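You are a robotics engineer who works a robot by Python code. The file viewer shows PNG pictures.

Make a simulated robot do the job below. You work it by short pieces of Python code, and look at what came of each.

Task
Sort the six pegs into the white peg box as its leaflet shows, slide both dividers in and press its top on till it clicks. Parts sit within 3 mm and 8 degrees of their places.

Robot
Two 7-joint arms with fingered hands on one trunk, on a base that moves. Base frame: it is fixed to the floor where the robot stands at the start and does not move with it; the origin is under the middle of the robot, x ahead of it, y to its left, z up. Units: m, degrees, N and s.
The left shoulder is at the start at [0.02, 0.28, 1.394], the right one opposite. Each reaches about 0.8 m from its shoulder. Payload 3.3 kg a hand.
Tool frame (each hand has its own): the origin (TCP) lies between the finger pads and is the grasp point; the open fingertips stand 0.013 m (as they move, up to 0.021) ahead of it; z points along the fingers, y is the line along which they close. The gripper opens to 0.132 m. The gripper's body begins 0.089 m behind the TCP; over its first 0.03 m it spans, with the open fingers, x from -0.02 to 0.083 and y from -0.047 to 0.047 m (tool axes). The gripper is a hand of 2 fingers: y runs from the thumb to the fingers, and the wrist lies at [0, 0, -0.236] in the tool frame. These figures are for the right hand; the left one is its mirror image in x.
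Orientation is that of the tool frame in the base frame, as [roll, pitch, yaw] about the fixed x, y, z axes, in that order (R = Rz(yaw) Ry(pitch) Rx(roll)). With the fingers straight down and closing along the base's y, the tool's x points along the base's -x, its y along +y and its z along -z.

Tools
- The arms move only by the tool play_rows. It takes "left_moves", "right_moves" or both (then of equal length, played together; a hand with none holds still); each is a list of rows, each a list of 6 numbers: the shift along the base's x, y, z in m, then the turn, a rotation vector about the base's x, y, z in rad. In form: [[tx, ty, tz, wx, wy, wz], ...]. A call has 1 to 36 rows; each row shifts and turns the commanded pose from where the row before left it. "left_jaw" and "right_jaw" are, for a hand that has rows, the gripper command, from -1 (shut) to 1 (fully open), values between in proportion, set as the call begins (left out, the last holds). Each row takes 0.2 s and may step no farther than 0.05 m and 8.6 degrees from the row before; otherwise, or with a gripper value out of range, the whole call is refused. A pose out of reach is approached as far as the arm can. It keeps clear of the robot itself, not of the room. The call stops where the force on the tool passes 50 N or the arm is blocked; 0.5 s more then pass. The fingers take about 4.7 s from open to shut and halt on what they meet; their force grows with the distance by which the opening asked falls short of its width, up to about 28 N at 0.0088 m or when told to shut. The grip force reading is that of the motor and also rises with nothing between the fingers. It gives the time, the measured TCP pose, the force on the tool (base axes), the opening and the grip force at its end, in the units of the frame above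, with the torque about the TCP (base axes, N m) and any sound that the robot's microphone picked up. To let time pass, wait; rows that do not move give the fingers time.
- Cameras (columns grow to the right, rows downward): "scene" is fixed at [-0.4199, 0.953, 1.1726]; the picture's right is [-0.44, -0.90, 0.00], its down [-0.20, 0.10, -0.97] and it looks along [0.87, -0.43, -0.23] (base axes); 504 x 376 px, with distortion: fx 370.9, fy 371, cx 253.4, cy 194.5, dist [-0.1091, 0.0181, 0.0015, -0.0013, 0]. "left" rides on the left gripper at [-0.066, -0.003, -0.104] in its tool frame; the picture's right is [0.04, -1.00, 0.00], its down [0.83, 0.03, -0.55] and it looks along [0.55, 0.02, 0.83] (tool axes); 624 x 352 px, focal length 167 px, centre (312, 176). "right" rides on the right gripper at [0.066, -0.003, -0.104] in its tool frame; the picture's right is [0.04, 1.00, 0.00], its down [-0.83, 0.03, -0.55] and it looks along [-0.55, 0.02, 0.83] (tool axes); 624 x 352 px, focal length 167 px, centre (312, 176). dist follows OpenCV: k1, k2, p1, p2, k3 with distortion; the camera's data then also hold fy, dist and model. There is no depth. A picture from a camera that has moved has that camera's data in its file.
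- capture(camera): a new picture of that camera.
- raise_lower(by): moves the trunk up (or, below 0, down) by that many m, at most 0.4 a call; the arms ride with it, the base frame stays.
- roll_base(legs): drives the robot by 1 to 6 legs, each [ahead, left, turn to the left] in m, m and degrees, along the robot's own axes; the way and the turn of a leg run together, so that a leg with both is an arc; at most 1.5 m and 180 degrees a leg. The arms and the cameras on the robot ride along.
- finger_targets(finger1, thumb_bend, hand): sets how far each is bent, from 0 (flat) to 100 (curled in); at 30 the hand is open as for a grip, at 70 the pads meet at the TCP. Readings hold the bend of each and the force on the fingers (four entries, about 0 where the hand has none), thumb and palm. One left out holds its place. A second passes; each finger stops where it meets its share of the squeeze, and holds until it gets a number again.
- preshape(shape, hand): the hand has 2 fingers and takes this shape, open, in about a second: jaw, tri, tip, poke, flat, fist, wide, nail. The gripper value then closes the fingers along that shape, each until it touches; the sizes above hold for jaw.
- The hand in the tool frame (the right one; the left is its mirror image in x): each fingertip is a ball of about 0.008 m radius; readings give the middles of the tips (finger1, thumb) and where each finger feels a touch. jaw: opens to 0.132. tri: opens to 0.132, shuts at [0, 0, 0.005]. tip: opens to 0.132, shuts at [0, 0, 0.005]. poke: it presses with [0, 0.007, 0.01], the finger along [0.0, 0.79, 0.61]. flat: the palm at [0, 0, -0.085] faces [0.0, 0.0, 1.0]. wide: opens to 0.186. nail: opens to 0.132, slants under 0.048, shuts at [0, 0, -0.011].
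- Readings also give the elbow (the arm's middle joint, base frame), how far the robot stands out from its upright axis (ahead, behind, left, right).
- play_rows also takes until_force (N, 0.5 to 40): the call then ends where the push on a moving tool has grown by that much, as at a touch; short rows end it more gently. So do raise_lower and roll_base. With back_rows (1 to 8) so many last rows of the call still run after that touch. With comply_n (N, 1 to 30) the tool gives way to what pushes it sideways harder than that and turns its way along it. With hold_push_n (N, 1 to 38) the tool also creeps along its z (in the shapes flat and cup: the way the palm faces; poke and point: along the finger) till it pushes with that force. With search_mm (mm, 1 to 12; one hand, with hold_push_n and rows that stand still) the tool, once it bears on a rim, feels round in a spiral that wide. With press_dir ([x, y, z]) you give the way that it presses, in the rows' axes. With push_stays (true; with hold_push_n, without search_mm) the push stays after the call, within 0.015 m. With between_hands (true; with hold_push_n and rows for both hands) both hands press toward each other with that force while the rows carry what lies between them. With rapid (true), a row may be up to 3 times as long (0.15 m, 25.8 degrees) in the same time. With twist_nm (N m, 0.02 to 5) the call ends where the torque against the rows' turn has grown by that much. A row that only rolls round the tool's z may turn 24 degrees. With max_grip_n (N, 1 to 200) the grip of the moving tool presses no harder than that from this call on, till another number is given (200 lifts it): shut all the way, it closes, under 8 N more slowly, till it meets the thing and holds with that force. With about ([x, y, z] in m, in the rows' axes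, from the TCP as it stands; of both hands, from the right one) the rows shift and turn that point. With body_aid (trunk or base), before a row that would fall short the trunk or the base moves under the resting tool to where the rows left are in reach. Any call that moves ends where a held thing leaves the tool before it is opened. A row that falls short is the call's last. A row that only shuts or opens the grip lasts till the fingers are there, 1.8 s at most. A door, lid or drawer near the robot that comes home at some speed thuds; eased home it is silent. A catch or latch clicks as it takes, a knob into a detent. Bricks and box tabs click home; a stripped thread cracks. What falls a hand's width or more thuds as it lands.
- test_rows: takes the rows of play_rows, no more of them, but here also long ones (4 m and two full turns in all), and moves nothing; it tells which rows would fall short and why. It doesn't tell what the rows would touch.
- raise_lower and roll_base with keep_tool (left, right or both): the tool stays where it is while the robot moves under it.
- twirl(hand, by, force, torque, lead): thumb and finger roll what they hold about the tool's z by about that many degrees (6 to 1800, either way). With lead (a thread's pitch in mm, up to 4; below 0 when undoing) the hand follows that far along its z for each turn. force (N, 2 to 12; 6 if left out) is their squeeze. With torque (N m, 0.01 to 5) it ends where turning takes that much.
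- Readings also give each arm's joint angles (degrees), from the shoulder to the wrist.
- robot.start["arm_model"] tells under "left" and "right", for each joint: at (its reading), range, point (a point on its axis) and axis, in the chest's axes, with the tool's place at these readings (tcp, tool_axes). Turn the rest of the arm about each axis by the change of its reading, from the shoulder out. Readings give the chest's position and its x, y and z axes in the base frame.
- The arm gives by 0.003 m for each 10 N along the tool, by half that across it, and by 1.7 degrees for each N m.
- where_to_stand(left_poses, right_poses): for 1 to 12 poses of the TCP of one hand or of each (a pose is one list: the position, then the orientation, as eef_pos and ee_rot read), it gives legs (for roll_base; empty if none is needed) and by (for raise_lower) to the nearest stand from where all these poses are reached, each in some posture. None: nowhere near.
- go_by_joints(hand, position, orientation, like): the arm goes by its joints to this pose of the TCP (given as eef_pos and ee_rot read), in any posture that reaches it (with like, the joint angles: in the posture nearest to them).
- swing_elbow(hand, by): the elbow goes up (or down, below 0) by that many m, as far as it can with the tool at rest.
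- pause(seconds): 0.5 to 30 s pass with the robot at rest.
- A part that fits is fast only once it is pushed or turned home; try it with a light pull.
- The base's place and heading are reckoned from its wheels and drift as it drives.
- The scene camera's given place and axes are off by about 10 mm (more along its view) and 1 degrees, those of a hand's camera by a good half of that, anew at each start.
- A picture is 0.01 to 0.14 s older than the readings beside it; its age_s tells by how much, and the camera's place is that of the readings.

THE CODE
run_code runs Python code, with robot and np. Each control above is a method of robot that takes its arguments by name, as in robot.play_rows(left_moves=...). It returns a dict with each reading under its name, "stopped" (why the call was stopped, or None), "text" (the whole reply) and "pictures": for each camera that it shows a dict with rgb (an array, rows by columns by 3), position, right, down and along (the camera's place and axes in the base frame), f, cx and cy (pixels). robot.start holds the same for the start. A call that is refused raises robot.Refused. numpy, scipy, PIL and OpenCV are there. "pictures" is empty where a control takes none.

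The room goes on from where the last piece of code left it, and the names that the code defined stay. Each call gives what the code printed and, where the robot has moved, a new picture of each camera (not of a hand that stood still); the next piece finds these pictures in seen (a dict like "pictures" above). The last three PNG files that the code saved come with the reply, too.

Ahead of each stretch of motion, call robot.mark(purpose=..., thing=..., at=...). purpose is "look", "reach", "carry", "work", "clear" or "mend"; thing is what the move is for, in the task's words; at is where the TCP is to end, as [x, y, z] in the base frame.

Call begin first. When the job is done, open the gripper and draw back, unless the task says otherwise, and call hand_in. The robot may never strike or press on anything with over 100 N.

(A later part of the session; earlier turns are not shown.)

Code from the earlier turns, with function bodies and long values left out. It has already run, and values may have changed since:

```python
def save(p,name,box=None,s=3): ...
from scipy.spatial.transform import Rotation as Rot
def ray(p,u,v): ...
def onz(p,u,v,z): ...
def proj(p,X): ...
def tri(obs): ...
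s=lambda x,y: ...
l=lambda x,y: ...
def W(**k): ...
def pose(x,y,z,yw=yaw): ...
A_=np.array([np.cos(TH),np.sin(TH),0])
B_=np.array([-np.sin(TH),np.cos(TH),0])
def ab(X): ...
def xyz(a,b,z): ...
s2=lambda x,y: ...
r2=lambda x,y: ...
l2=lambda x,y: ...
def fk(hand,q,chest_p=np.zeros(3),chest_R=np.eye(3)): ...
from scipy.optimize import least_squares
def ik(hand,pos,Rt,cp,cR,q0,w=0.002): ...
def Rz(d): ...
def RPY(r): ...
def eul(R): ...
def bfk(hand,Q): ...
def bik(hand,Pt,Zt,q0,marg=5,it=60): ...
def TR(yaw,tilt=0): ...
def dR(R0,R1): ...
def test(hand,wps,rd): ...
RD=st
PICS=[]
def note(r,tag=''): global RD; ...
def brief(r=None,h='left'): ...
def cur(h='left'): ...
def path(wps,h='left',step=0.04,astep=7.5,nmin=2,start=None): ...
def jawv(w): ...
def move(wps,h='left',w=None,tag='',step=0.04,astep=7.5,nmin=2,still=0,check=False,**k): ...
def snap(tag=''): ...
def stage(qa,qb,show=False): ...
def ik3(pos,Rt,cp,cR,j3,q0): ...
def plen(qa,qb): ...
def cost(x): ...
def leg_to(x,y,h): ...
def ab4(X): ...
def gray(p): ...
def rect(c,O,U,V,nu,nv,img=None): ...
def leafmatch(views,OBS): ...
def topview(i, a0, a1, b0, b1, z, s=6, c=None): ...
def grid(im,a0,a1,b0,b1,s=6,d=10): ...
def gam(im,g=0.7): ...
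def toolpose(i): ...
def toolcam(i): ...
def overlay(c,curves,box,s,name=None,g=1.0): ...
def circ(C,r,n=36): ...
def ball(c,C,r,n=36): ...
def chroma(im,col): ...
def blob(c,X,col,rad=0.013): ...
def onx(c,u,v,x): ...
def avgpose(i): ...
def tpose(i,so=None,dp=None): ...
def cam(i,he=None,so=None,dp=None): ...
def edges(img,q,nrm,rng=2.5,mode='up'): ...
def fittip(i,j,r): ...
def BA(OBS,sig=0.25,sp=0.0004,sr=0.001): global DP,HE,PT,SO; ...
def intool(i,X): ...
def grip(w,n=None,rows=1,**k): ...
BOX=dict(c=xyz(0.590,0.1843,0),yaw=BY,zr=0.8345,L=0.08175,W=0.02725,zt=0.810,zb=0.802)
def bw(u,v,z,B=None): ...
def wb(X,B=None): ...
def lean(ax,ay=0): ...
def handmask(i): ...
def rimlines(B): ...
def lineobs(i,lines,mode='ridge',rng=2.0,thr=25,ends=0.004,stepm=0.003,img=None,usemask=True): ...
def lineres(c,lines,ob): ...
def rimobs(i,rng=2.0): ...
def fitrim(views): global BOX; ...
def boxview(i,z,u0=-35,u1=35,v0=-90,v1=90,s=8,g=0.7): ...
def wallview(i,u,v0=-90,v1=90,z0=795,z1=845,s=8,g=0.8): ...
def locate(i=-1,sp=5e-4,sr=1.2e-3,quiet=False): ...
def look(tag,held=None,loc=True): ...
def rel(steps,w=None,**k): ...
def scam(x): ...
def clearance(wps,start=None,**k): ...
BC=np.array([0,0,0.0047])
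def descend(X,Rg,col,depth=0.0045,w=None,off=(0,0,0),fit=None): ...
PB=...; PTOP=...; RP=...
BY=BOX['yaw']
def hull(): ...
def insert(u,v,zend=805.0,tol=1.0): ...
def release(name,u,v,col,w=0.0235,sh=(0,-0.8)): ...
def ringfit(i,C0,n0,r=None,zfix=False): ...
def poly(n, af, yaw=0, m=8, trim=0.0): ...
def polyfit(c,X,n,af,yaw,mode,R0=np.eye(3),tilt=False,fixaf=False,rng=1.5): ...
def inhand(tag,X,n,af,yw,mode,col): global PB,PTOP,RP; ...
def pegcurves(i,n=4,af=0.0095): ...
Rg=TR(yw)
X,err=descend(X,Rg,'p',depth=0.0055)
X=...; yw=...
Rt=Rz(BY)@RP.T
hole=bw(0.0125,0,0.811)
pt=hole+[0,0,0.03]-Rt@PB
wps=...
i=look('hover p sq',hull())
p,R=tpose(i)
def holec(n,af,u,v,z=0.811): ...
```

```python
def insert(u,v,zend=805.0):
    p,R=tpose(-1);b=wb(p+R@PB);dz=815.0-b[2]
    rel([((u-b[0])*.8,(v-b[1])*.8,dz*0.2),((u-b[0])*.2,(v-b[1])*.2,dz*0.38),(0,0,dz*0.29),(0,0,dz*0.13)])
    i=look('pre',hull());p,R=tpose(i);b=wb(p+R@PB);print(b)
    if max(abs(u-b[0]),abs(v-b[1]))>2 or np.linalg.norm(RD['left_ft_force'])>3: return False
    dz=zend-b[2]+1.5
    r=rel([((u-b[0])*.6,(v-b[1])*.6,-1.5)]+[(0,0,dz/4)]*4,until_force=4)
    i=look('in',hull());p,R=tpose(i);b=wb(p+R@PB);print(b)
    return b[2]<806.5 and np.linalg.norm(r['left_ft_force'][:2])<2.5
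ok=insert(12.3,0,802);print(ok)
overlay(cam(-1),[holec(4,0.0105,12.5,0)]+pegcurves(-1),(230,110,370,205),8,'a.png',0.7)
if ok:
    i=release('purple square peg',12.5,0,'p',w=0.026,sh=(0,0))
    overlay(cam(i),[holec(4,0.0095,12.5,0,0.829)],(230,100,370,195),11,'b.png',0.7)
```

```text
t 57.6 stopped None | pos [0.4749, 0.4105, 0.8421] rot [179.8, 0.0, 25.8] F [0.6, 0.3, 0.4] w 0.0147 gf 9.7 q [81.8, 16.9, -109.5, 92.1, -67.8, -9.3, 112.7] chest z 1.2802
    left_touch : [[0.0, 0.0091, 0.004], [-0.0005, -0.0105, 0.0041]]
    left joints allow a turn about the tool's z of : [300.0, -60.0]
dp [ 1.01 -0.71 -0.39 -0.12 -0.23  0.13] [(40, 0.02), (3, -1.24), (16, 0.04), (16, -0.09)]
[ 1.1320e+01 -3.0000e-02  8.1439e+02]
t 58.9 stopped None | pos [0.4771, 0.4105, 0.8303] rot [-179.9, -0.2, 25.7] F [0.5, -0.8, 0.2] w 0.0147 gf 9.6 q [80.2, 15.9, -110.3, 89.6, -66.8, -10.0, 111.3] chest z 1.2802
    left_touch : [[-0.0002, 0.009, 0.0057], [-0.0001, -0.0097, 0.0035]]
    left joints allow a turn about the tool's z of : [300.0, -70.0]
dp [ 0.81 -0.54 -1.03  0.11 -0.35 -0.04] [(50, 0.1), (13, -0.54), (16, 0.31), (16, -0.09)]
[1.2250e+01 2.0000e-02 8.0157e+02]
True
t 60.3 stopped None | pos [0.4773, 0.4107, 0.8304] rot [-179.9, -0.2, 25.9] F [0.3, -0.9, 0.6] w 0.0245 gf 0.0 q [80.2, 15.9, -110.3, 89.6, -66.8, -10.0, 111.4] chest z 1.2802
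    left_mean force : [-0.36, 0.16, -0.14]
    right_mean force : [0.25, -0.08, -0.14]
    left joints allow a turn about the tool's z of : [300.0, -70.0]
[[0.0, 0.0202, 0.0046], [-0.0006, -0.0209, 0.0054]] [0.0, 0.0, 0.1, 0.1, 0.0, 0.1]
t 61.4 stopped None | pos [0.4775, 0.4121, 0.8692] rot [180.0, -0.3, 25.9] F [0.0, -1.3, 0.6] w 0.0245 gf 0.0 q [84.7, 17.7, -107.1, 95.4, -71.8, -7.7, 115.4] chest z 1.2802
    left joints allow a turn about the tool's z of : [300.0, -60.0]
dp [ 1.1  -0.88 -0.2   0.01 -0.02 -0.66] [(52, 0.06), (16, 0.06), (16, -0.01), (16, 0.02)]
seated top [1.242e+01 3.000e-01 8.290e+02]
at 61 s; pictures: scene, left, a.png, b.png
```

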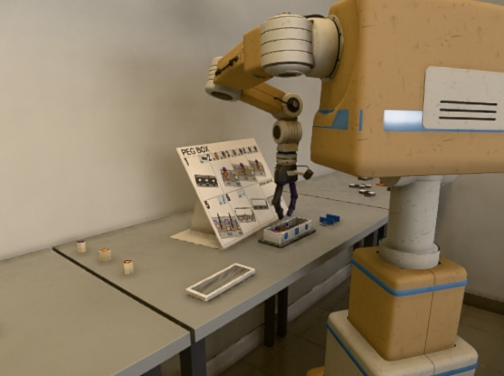

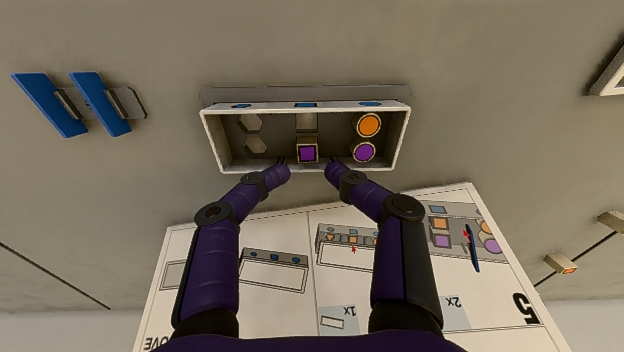

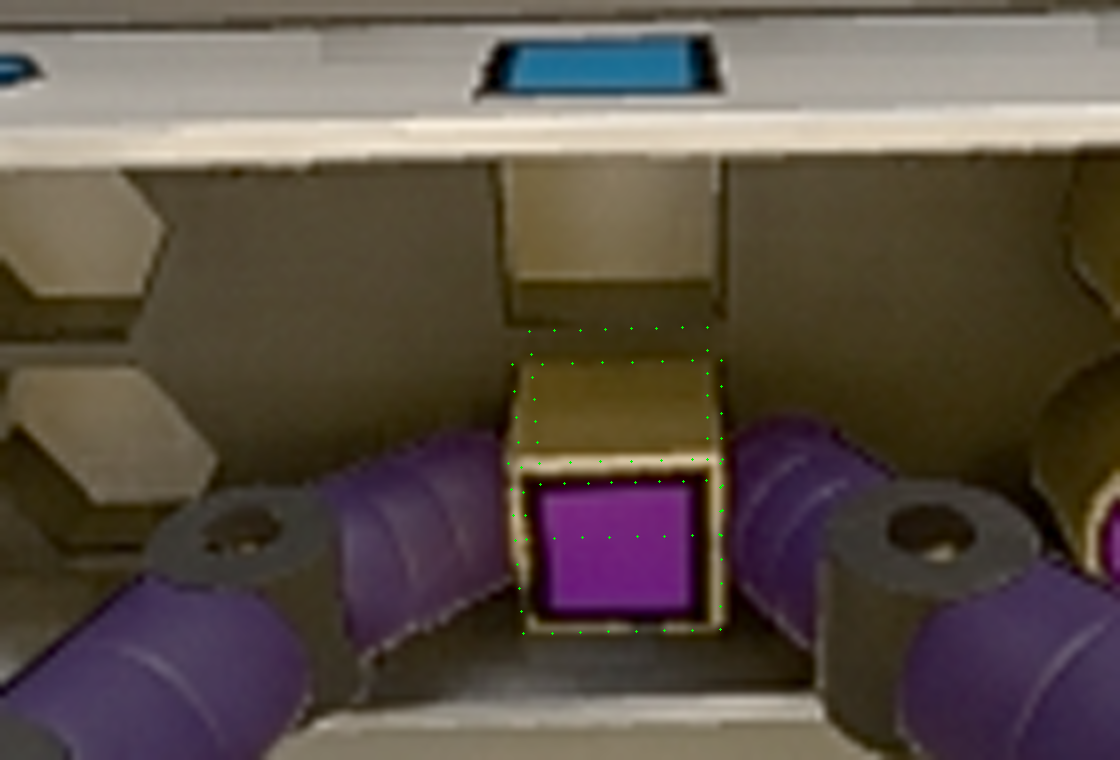

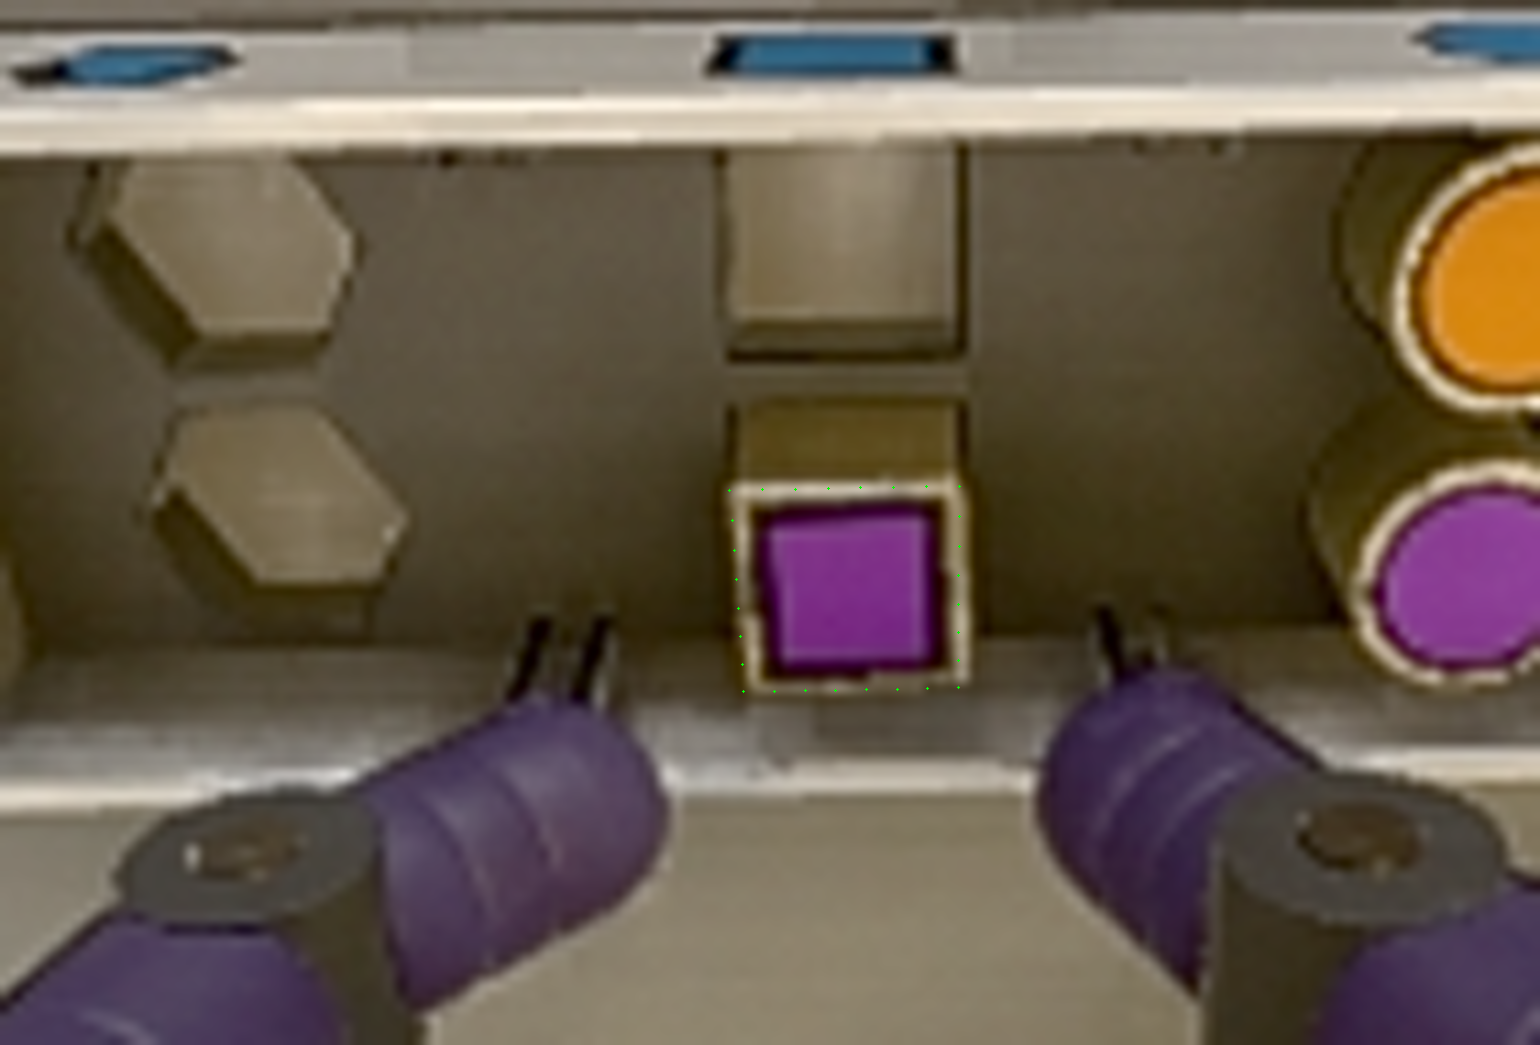

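```python
np.set_printoptions(suppress=True)
X=xyz(0.829,0.636,0.826);yw=23.6+17;Rg=TR(yw)
wps=[(xyz(0.61,0.35,0.885),TR(23.6+5)),(xyz(0.69,0.50,0.885),TR(23.6+11)),(X+[0,0,0.048]-0.015*B_-0.015*A_,Rg),(X+[0,0,0.035],Rg)]
print(clearance(wps));print(test('left',wps+[(X,Rg)],RD)['text'])
robot.mark(purpose='reach',thing='orange square peg',at=X.tolist())
assert clearance(wps)>0.025
r=move(wps,w=0.031,step=0.038,start=tpose(-1),check=True,still=1)
i=look('over o sq',loc=False);X=blob(cam(i),X,'o')
X,yw,_=polyfit(cam(i),X,4,0.0078,yw,'valley');print(ab4(X),yw-23.6)
overlay(cam(i),[poly(4,0.0094,yw)+X,poly(4,0.0094,yw)+X-[0,0,0.028]],(250,115,370,195),8,'a.png')
if np.linalg.norm(X-xyz(0.829,0.636,0.826))<0.004 and abs(yw-40.6)<4:
    Rg=TR(yw)
    X,err=descend(X,Rg,'o',depth=0.0055)
    if np.abs(err).max()<1.8:
        grip(0,10,rows=2)
        X,yw=inhand('grip o sq',X,4,0.0077,yw,'valley','o')
        overlay(cam(-1),pegcurves(-1),(250,125,370,205),10,'b.png')
```

```text
0.027
every row is in reach
left fingertips at the last pose, as now bent (base frame): [[0.518, 0.897, 0.821], [0.491, 0.929, 0.821]]
t 65.8 stopped None | pos [0.5026, 0.9155, 0.8613] rot [180.0, 0.4, 40.4] F [-0.6, -0.1, 0.1] w 0.0305 gf 0.0 q [85.5, 73.2, -120.4, 57.6, -58.7, 16.9, 41.9] chest z 1.2821
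    left joints allow a turn about the tool's z of : [220.0, -140.0]
poly [505.13 913.4  826.  ] af 7.55 yaw 42.16 tilt [-0. -0.] 40 0.16
[828.6 634.8 826. ] 18.55842228909637
t 67.1 stopped None | pos [0.507, 0.9117, 0.824] rot [-180.0, 0.4, 42.1] F [-0.4, 0.5, -0.3] w 0.0305 gf 0.1 q [76.3, 68.6, -119.5, 52.0, -51.3, 20.4, 46.2] chest z 1.2821
    left joints allow a turn about the tool's z of : [230.0, -140.0]
peg [828.  634.3 826. ] tri [830.7 635.1 821.8] err [-1.74  1.49  1.72]
t 68.5 stopped None | pos [0.5068, 0.9118, 0.8242] rot [-179.9, 0.3, 42.2] F [-0.7, 0.1, -0.4] w 0.0158 gf 10.1 q [76.4, 68.7, -119.4, 52.2, -51.3, 20.2, 46.2] chest z 1.2821
    left_mean force : [-0.04, 0.22, 0.14]
    left_touch : [[-0.0007, 0.0085, 0.0047], [-0.0007, -0.0095, 0.0032]]
    right_mean force : [0.02, -0.07, -0.06]
    left joints allow a turn about the tool's z of : [230.0, -140.0]
   tips [[-0.0003, 0.0145, 0.0055], [0.0004, -0.016, 0.004]] [9.2, 0.1, 0.0, 0.0, 9.2, 0.0] [66.0, 65.0]
poly [506.77 911.65 826.  ] af 7.64 yaw 40.35 tilt [-0.  0.] 40 0.26
[ 0.46  0.14 -2.33] [ 0.62  0.17 25.67] [180.    0.3   1.8]
at 69 s; pictures: scene, left, a.png, b.png
```

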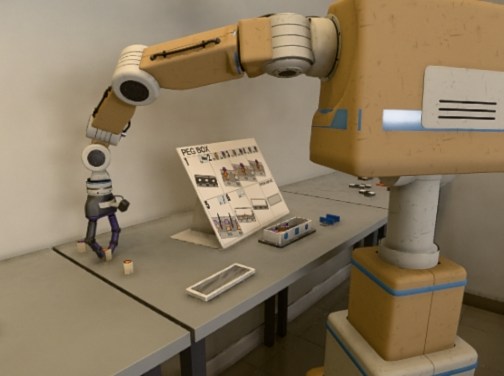

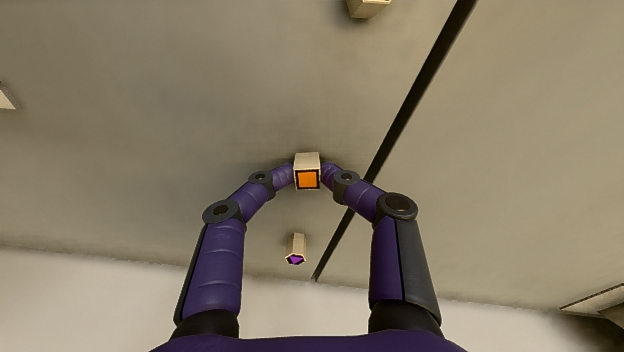

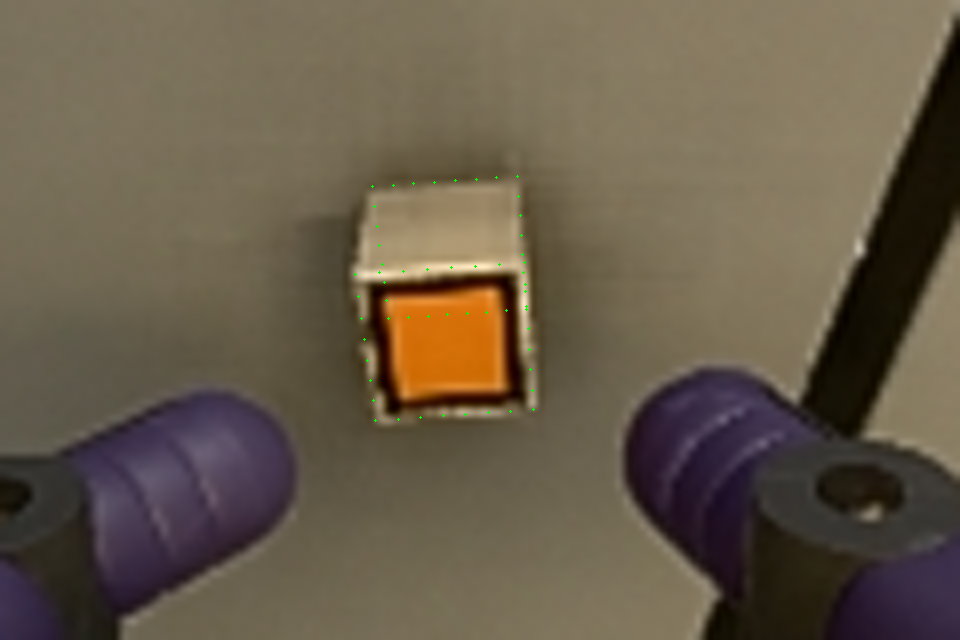

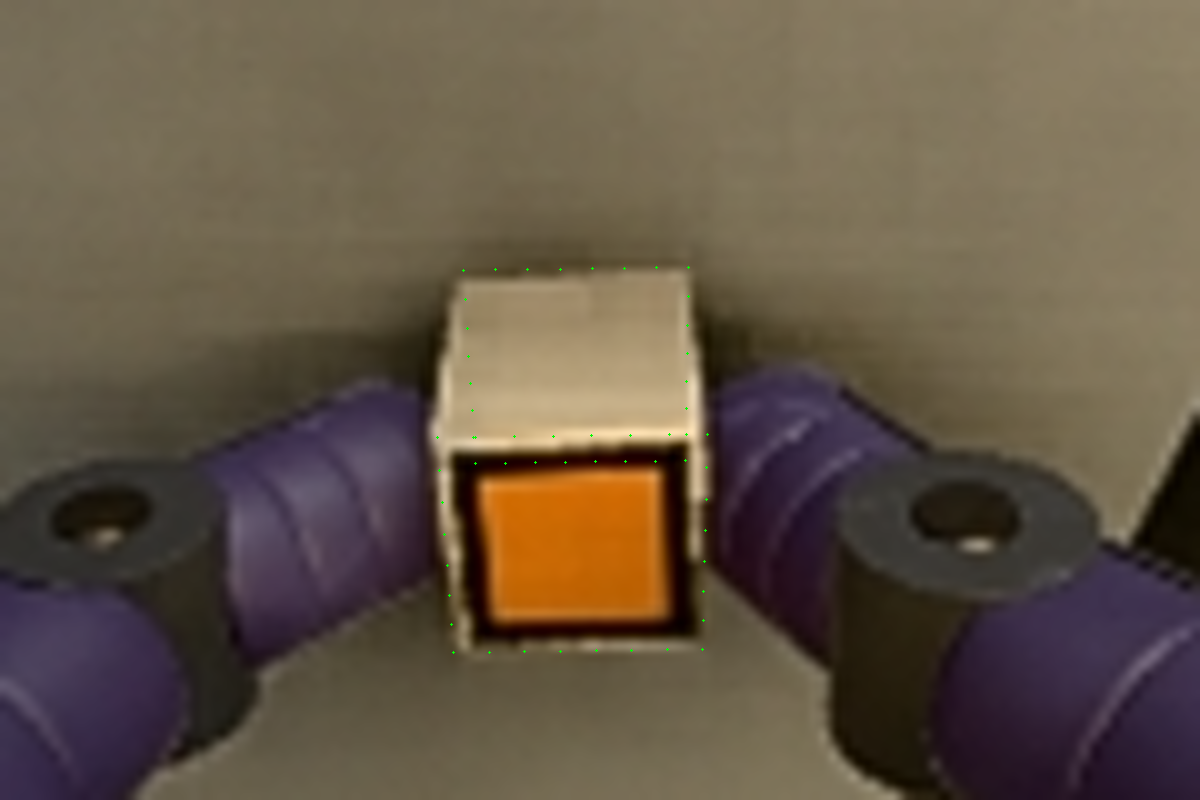

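```python
PTOP+=[0.0004,0,0.0006];PB+=[0.0004,0,0.0006];RP=RP@Rz(0.6)
Rt=Rz(BY)@RP.T;hole=bw(-0.0125,0,0.811);pt=hole+[0,0,0.03]-Rt@PB;print(eul(RP))
p,R=tpose(-1)
wps=[(p+[0,0,0.02],R),(xyz(0.80,0.605,0.878),R),(xyz(0.68,0.50,0.888),TR(23.6+12)),(xyz(0.595,0.35,0.888),TR(23.6+6)),(pt+[0,0,0.008]+0.02*B_,Rt),(pt,Rt)]
print(clearance(wps));assert clearance(wps)>0.025
robot.mark(purpose='carry',thing='orange square peg',at=(hole-[0,0,0.009]-Rt@PB).tolist())
r=move(wps,step=0.036,start=(p,R),check=True,still=1)
i=look('hover o sq',hull());p,R=tpose(i);print(wb(p+R@PB),eul(Rz(-BY)@R@RP).round(2))
overlay(cam(i),[holec(4,0.0105,-12.5,0)]+pegcurves(i),(230,100,370,195),11,'b.png',0.7);
```

```text
[179.9468007    0.32345018   1.20425748]
0.037
t 73.0 stopped None | pos [0.4548, 0.3991, 0.8686] rot [179.9, 0.1, 25.7] F [-0.5, 0.3, -0.5] w 0.0151 gf 10.3 q [85.7, 15.2, -109.6, 99.2, -69.9, -8.1, 121.1] chest z 1.2806
    left_touch : [[0.0008, 0.0084, 0.0048], [-0.0005, -0.0093, 0.0038]]
    left joints allow a turn about the tool's z of : [300.0, -50.0]
dp [ 1.68  0.29 -0.47  0.11  0.02 -0.24] [(52, -0.07), (0, nan), (14, 0.08), (15, -0.09)]
[-11.32  -1.38 841.27] [-0.17 -0.24  0.04]
at 73 s; pictures: scene, left, b.png
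```

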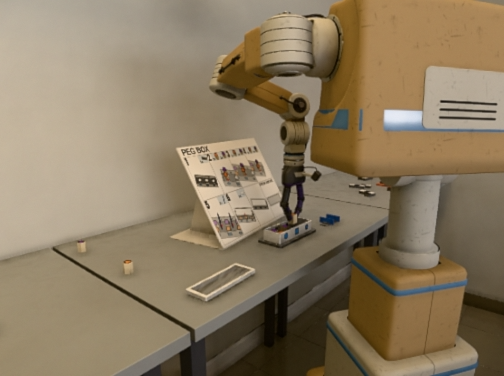

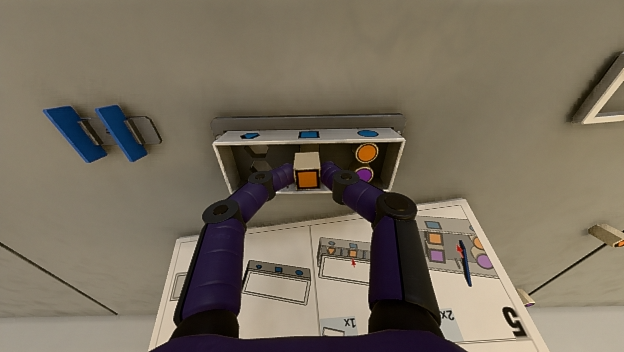

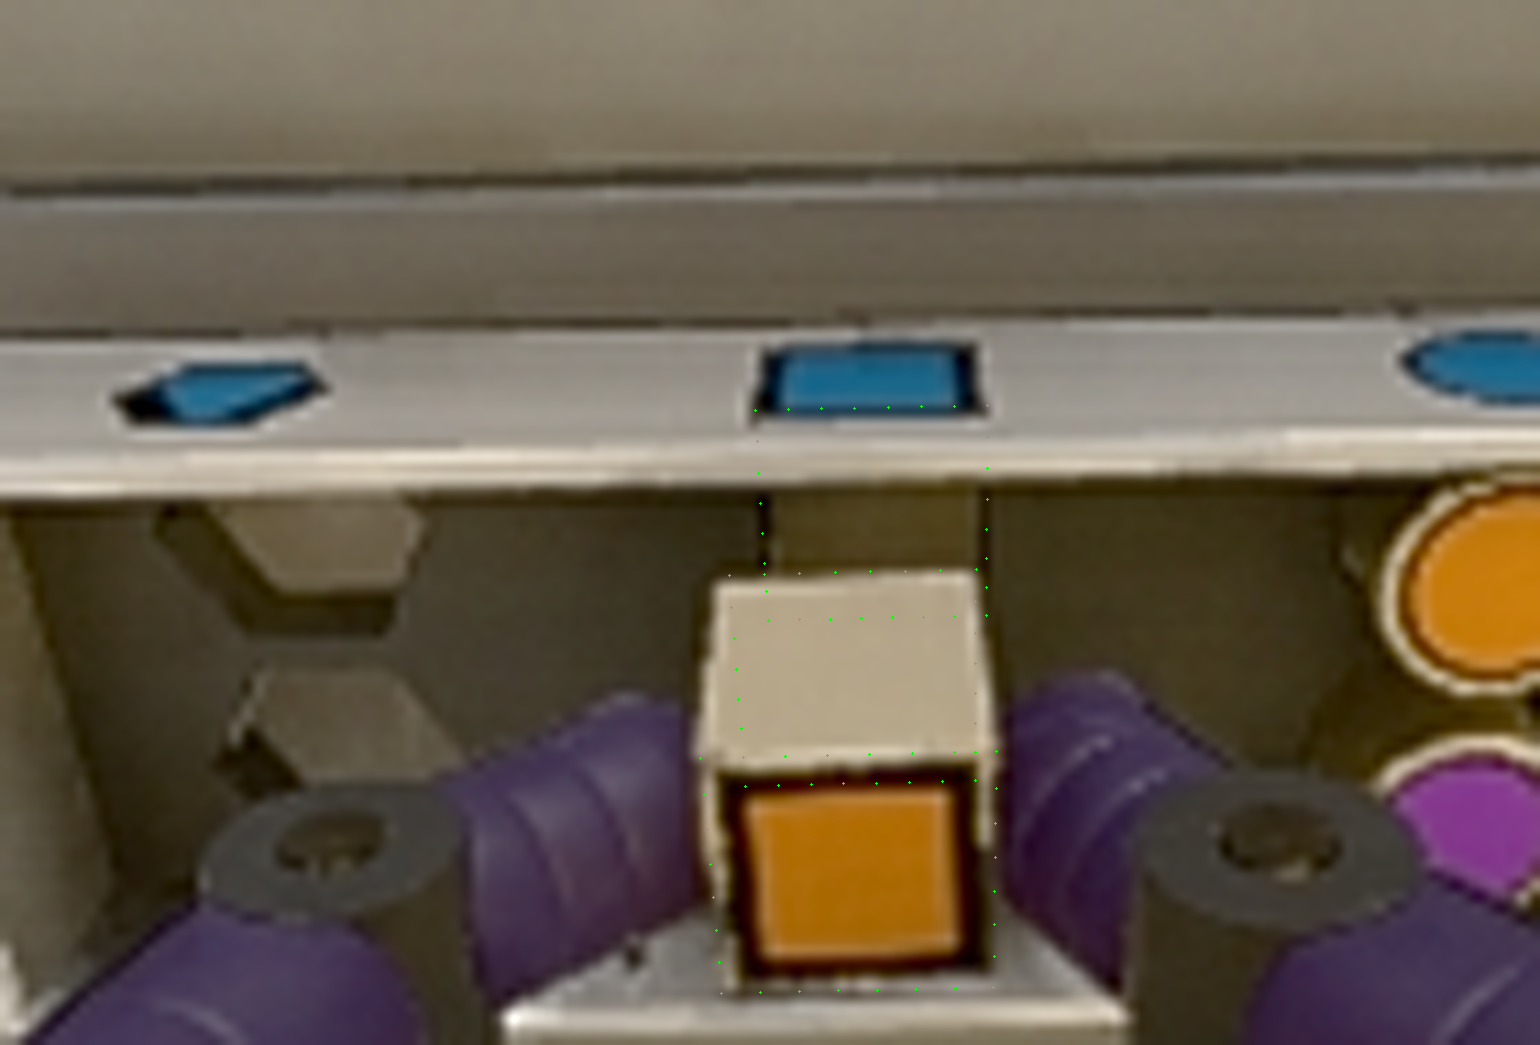

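```python
chk=wb(blob(cam(-1),bw(-0.0125,0.0537,0.829),'o',0.011));print(chk)
assert abs(chk[0]+12.6)<0.8
ok=insert(-12.5,0,802);print(ok)
overlay(cam(-1),[holec(4,0.0105,-12.5,0)]+pegcurves(-1),(230,110,370,205),8,'a.png',0.7)
if ok:
    i=release('orange square peg',-12.5,0,'o',w=0.026,sh=(0,0))
    overlay(cam(i),[holec(4,0.0095,u,0,0.829) for u in (12.5,-12.5)],(230,100,370,195),11,'b.png',0.7)
```

```text
[-12.59  53.84 829.  ]
t 74.4 stopped None | pos [0.4537, 0.3996, 0.8417] rot [179.9, 0.0, 25.7] F [-0.3, -1.1, -0.4] w 0.0151 gf 9.8 q [82.2, 14.5, -111.2, 95.9, -67.4, -10.6, 118.6] chest z 1.2806
    left_touch : [[0.0001, 0.0093, 0.0056], [0.0005, -0.0108, 0.0045]]
    left joints allow a turn about the tool's z of : [300.0, -60.0]
dp [ 1.11  0.67 -0.22  0.05  1.27 -0.75] [(41, -0.44), (21, 0.29), (11, -0.08), (11, 0.08)]
[-12.6    0.06 814.75]
t 75.8 stopped None | pos [0.4532, 0.4007, 0.8292] rot [179.9, 0.0, 25.7] F [0.6, 0.4, 0.5] w 0.015 gf 10.1 q [80.6, 14.1, -111.9, 93.8, -66.1, -11.4, 117.0] chest z 1.2806
    left_touch : [[-0.0004, 0.0089, 0.0048], [-0.0002, -0.0099, 0.0041]]
    left joints allow a turn about the tool's z of : [300.0, -60.0]
dp [ 1.69 -0.12 -0.76  0.09  0.77 -3.85] [(32, -0.51), (26, 0.16), (9, -0.06), (9, 0.06)]
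[-12.36   0.3  802.07]
True
t 77.2 stopped None | pos [0.4533, 0.4005, 0.8292] rot [179.9, 0.1, 25.7] F [0.3, 0.4, -0.2] w 0.0268 gf 0.1 q [80.6, 14.1, -111.9, 93.8, -66.1, -11.4, 117.0] chest z 1.2806
    left_mean force : [-0.41, -0.2, 0.06]
    right_mean force : [0.28, 0.38, 0.03]
    left joints allow a turn about the tool's z of : [300.0, -60.0]
[[-0.0002, 0.0208, 0.0055], [0.0007, -0.0208, 0.0037]] [0.1, 0.1, 0.1, 0.1, 0.0, 0.1]
t 78.3 stopped None | pos [0.4532, 0.4001, 0.8701] rot [179.8, 0.0, 25.7] F [-0.3, -0.6, -0.2] w 0.0269 gf 0.0 q [85.1, 15.7, -108.4, 99.9, -70.9, -8.8, 121.4] chest z 1.2806
    left joints allow a turn about the tool's z of : [310.0, -50.0]
dp [ 0.8  -0.18 -0.46 -0.02 -0.44  0.15] [(52, 0.1), (16, -0.42), (13, 0.08), (13, -0.27)]
seated top [-12.77   0.08 829.  ]
at 78 s; pictures: scene, left, a.png, b.png
```

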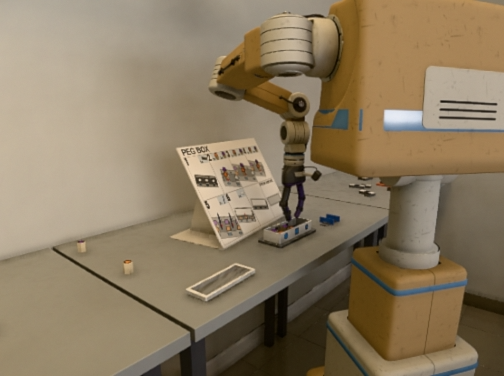

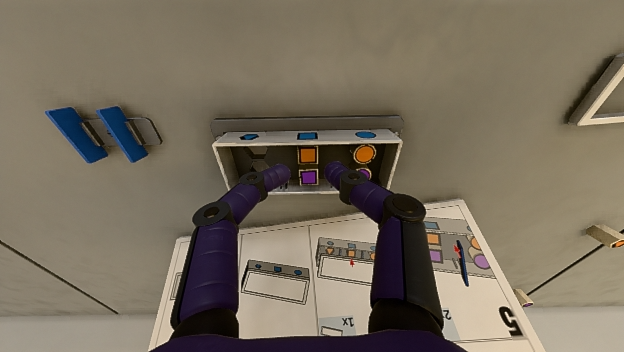

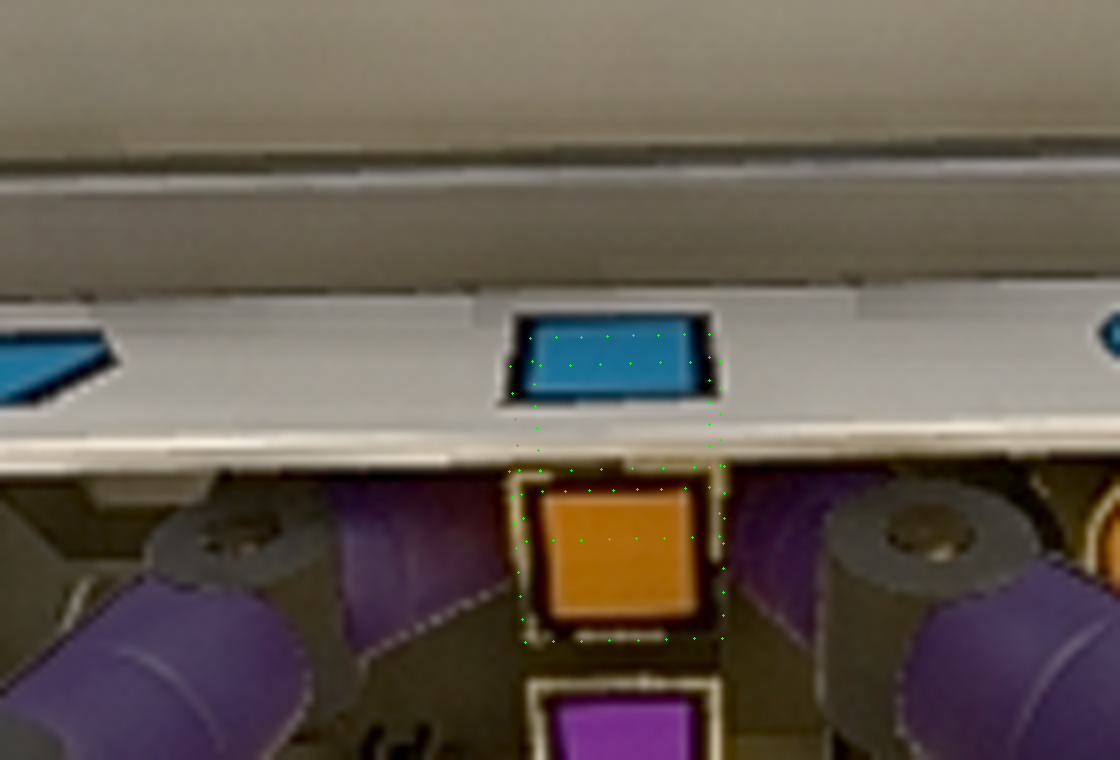

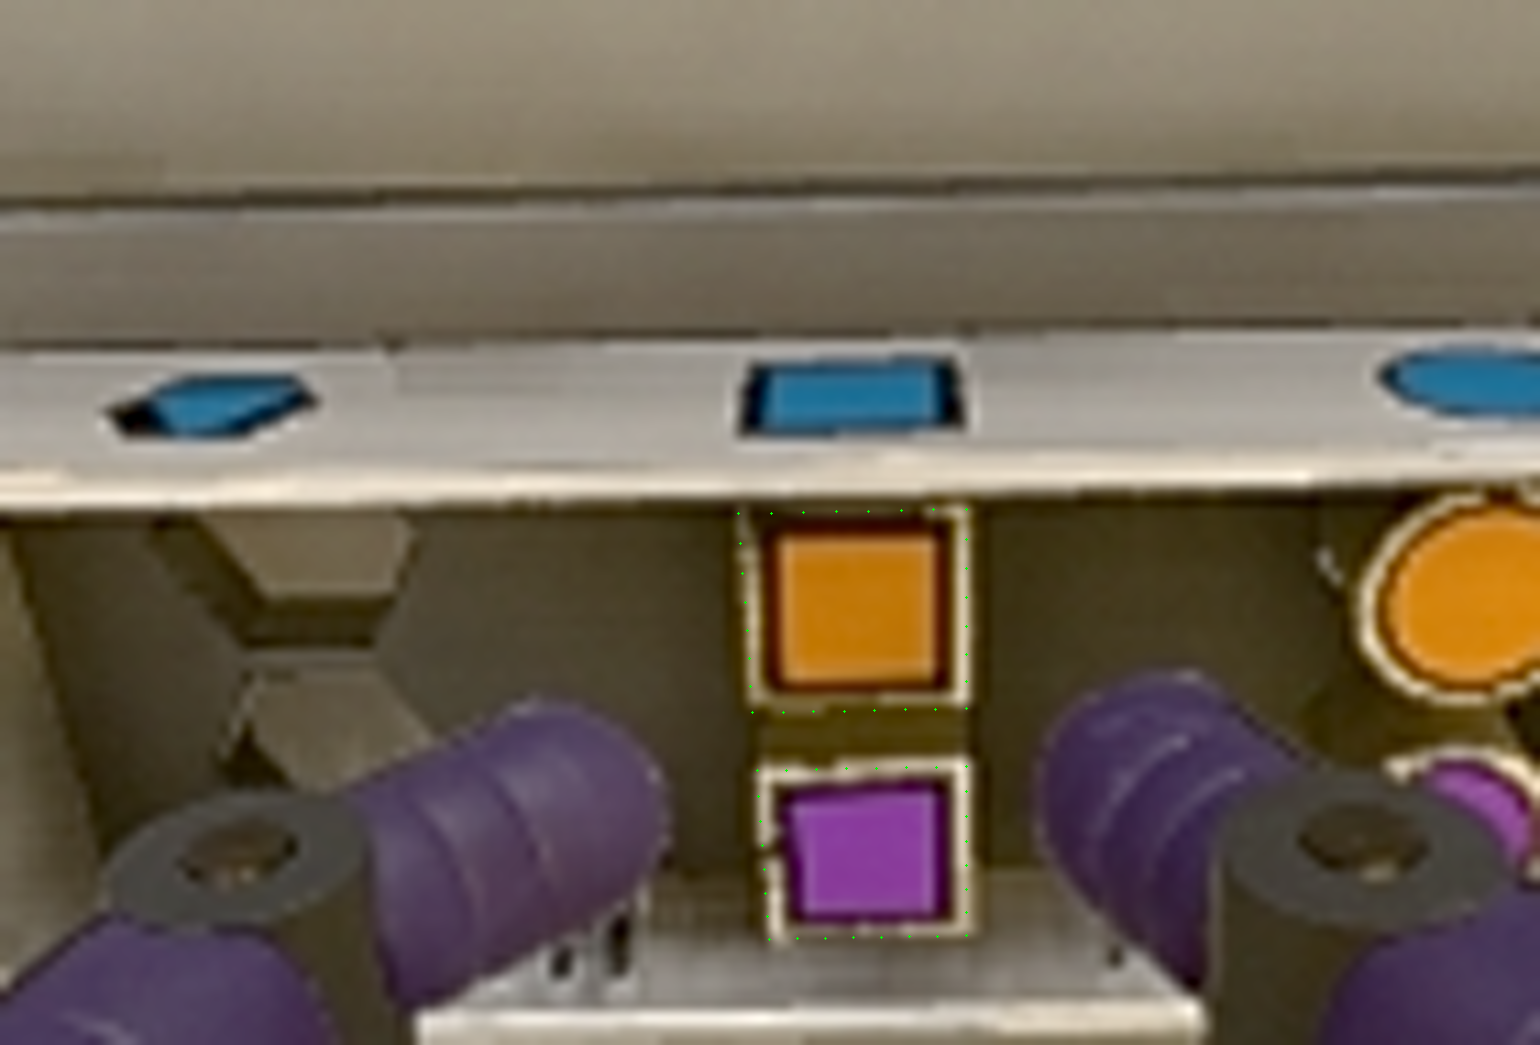

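```python
tc=toolcam(8)
K1=onx(tc,250+105/12-.5,125+620/12-.5,-0.009);K2=onx(tc,250+1165/12-.5,125+615/12-.5,-0.0098);print(K1,K2)
FG=[(np.array([0,0.0158,0.005]),np.array([0,K1[1],K1[2]]),0.0081),(np.array([0,-0.0166,0.004]),np.array([0,K2[1],K2[2]]),0.0088)]
def hexplan(u,psi,tilt,dl,lu,lv,depth=0.0035,zb=0.8062):
    Rg=TR(psi,tilt);top=np.array([0,0,0.028]);pg=top-[0,0,depth]+Rz(psi)@[dl,0,0]-Rg@BC
    Ln=Rot.from_rotvec(np.radians([-lv,lu,0])).as_matrix();R=Ln@Rg;p=Ln@pg+[u,-0.0537,zb];out=[]
    for a,b,r_ in FG:
        X=(a+np.linspace(0,1,20)[:,None]*(b-a))@R.T+p;up=np.maximum(X[:,2]-0.8351,0)
        dl_=np.hypot(np.maximum(0.0263-np.abs(X[:,0]),0),up).min()-r_;de=np.hypot(np.maximum(0.0805-np.abs(X[:,1]),0),up).min()-r_
        NB=poly(6,0.0098,0,12)+[-u,-0.0537,0.829];dn=np.linalg.norm(X[:,None]-NB[None],axis=2).min()-r_
        out.append(np.round([dl_*1e3,de*1e3,dn*1e3],1).tolist())
    return out
for a in [(0.0125,-24,20,-0.0015,-4,2),(0.0125,-27,20,-0.002,-4,2),(0.0125,-30,20,-0.0025,-4,2),(-0.0125,24,0,0.0015,4,2),(-0.0125,24,-8,0.0015,4,2),(-0.0125,27,-8,0.002,4,2),(-0.0125,30,-8,0.0028,4,2)]: print(a,hexplan(*a))
ip=[j for j,e in enumerate(PICS) if e['tag'] in ('over o sq','over o round')];io=[j for j,e in enumerate(PICS) if e['tag'] in ('over p sq','grip p sq')]
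for j in ip: Xp,ywp,_=polyfit(cam(j),blob(cam(j),xyz(0.933,0.648,0.826),'p'),6,0.0087,23.6,'up');print(ab4(Xp),ywp-23.6)
for j in io: Xo,ywo,_=polyfit(cam(j),blob(cam(j),xyz(0.721,0.635,0.826),'o'),6,0.0087,35.6,'up');print(ab4(Xo),ywo-23.6)
for tl in (14,17,20,23):
    Rg=TR(23.6-24,tl);Rt=lean(-2,-4)@TR(BY-24,tl)
    print(tl,test('left',[(xyz(0.61,0.35,0.885),TR(15,5)),(xyz(0.69,0.51,0.885),TR(8,10)),(Xp+[0,0,0.035],Rg),(Xp,Rg),(xyz(0.69,0.51,0.885),Rg),(xyz(0.62,0.35,0.885),Rg),(bw(0.0125,-0.054,0.875),Rt),(bw(0.0125,-0.054,0.83),Rt)],RD)['text'].split('\n')[0])
```

```text
[-0.009       0.03204308 -0.01025263] [-0.0098     -0.02563438 -0.0151357 ]
(0.0125, -24, 20, -0.0015, -4, 2) [[11.2, -0.9, 1.4], [1.6, 34.7, 13.0]]
(0.0125, -27, 20, -0.002, -4, 2) [[9.6, -0.2, 0.2], [1.2, 34.7, 13.3]]
(0.0125, -30, 20, -0.0025, -4, 2) [[8.0, 0.7, -1.1], [0.8, 34.6, 13.6]]
(-0.0125, 24, 0, 0.0015, 4, 2) [[15.2, -1.3, 1.3], [0.8, 34.7, 13.1]]
(-0.0125, 24, -8, 0.0015, 4, 2) [[14.1, -1.1, 1.3], [1.5, 34.7, 13.1]]
(-0.0125, 27, -8, 0.002, 4, 2) [[12.4, -0.4, 0.1], [1.0, 34.6, 13.3]]
(-0.0125, 30, -8, 0.0028, 4, 2) [[10.5, 0.4, -1.4], [0.8, 34.7, 13.5]]
poly [596.   967.53 826.  ] af 9.04 yaw 23.98 tilt [-0.  0.] 60 0.18
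[933.5 648.  826. ] 0.37782036661896257
poly [595.27 967.5  826.  ] af 8.72 yaw 24.98 tilt [ 0. -0.] 60 0.15
[932.8 648.3 826. ] 1.3769419140110841
poly [406.44 871.32 826.  ] af 8.91 yaw 37.5 tilt [0. 0.] 60 0.15
[721.3 635.7 826. ] 13.896410065476523
poly [405.41 870.04 826.  ] af 8.89 yaw 36.25 tilt [ 0. -0.] 60 0.19
[719.8 635.  826. ] 12.646016276578592
14 left hand would fall short: row 4 (row 4: the arm is stretched; short by 0.012 m and 0.0 degrees; another posture of the arm reaches the last pose; with body_aid the robot looks for a place from which the rows are in reach)
17 every row is in reach
20 every row is in reach
23 every row is in reach
at 78 s; pictures: scene
```

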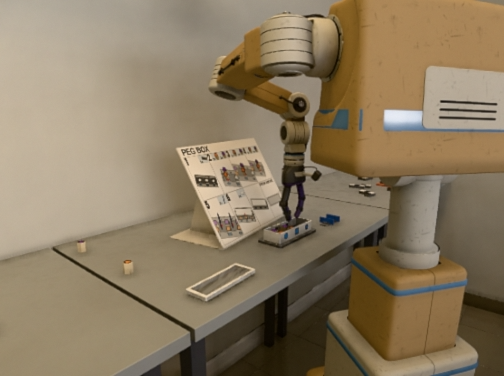

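```python
print(hexplan(0.0125,-27,19,-0.002,-3.7,4),hexplan(-0.0125,25,-6,0.0015,3.5,5))
X=xyz(0.933,0.6482,0.826);yw=24.5;Rg=TR(yw-27,19)
wps=[(xyz(0.60,0.35,0.885),TR(16,6)),(xyz(0.70,0.51,0.885),TR(7,13)),(X+[0,0,0.048]-0.012*B_-0.02*A_,Rg),(X+[0,0,0.032],Rg)]
print(clearance(wps));print(test('left',wps+[(X,Rg)],RD)['text'])
robot.mark(purpose='reach',thing='purple hex peg',at=X.tolist())
assert clearance(wps)>0.025
r=move(wps,w=0.031,step=0.038,start=tpose(-1),check=True,still=1)
i=look('over p hex',loc=False);X=blob(cam(i),X,'p')
X,yw,_=polyfit(cam(i),X,6,0.0088,yw,'up');print(ab4(X),yw-23.6)
overlay(cam(i),[poly(6,0.0099,yw)+X,poly(6,0.0099,yw)+X-[0,0,0.028]],(250,115,370,195),12,'a.png');
```

```text
[[10.5, 1.3, -0.4], [1.0, 35.5, 13.8]] [[15.1, 1.2, 0.3], [0.7, 35.9, 14.1]]
0.032
every row is in reach
left fingertips at the last pose, as now bent (base frame): [[0.596, 0.946, 0.82], [0.598, 0.988, 0.821]]
t 83.3 stopped None | pos [0.5951, 0.9674, 0.8562] rot [-179.7, -18.9, -2.4] F [-0.3, -0.2, -0.9] w 0.033 gf 0.1 q [72.2, 66.8, -119.9, 34.2, -30.5, 32.9, 2.3] chest z 1.2794
    left joints allow a turn about the tool's z of : [190.0, -190.0]
poly [596.1  967.19 826.  ] af 8.99 yaw 23.56 tilt [-0.  0.] 60 0.16
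[933.5 647.7 826. ] -0.041111283169776414
at 83 s; pictures: scene, left, a.png
```

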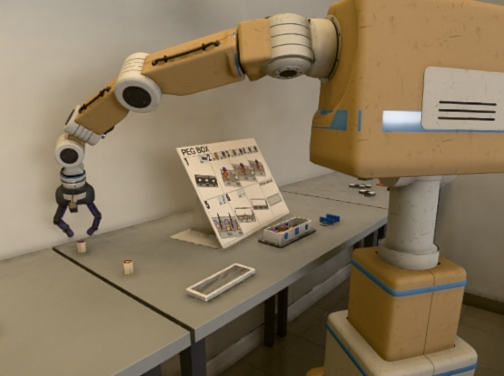

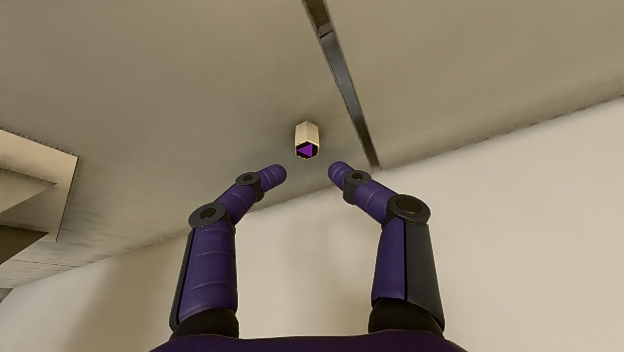

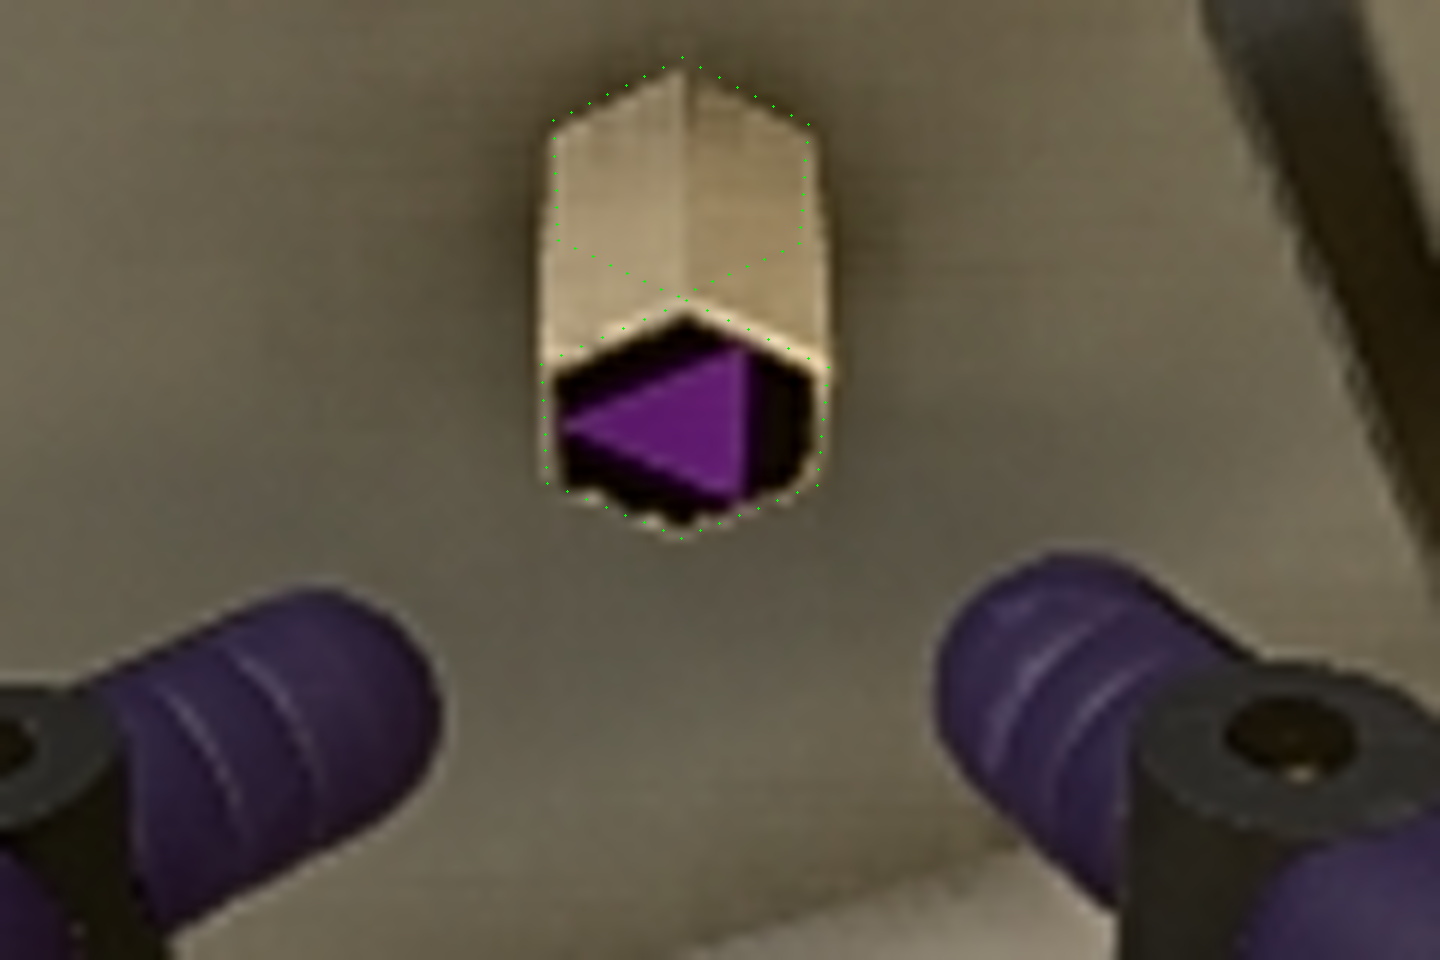

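```python
Rg=TR(yw-27,19);off=Rz(yw-27)@[-0.0018,0,0]
X,err=descend(X,Rg,'p',depth=0.004,off=off,w=0.028,fit=lambda c,X:polyfit(c,blob(c,X,'p',0.0095),6,0.0088,yw,'up')[0])
print(Rz(27-yw)@err)
overlay(cam(-1),[poly(6,0.0099,yw)+X,poly(6,0.0099,yw)+X-[0,0,0.028]],(250,125,370,205),12,'a.png');
```

```text
t 84.3 stopped None | pos [0.5926, 0.9675, 0.8267] rot [179.8, -19.2, -3.3] F [0.0, 0.7, -0.1] w 0.0271 gf 0.0 q [61.5, 61.3, -118.3, 23.8, -21.9, 39.4, 6.9] chest z 1.2794
    left joints allow a turn about the tool's z of : [230.0, -170.0]
poly [595.83 966.55 826.  ] af 8.99 yaw 23.61 tilt [-0. -0.] 60 0.11
peg [933.  647.2 826. ] tri [933.4 647.3 825.8] err [-0.24 -0.69  0.11]
[-0.19428081 -0.70095556  0.11137312]
at 84 s; pictures: scene, left, a.png
```

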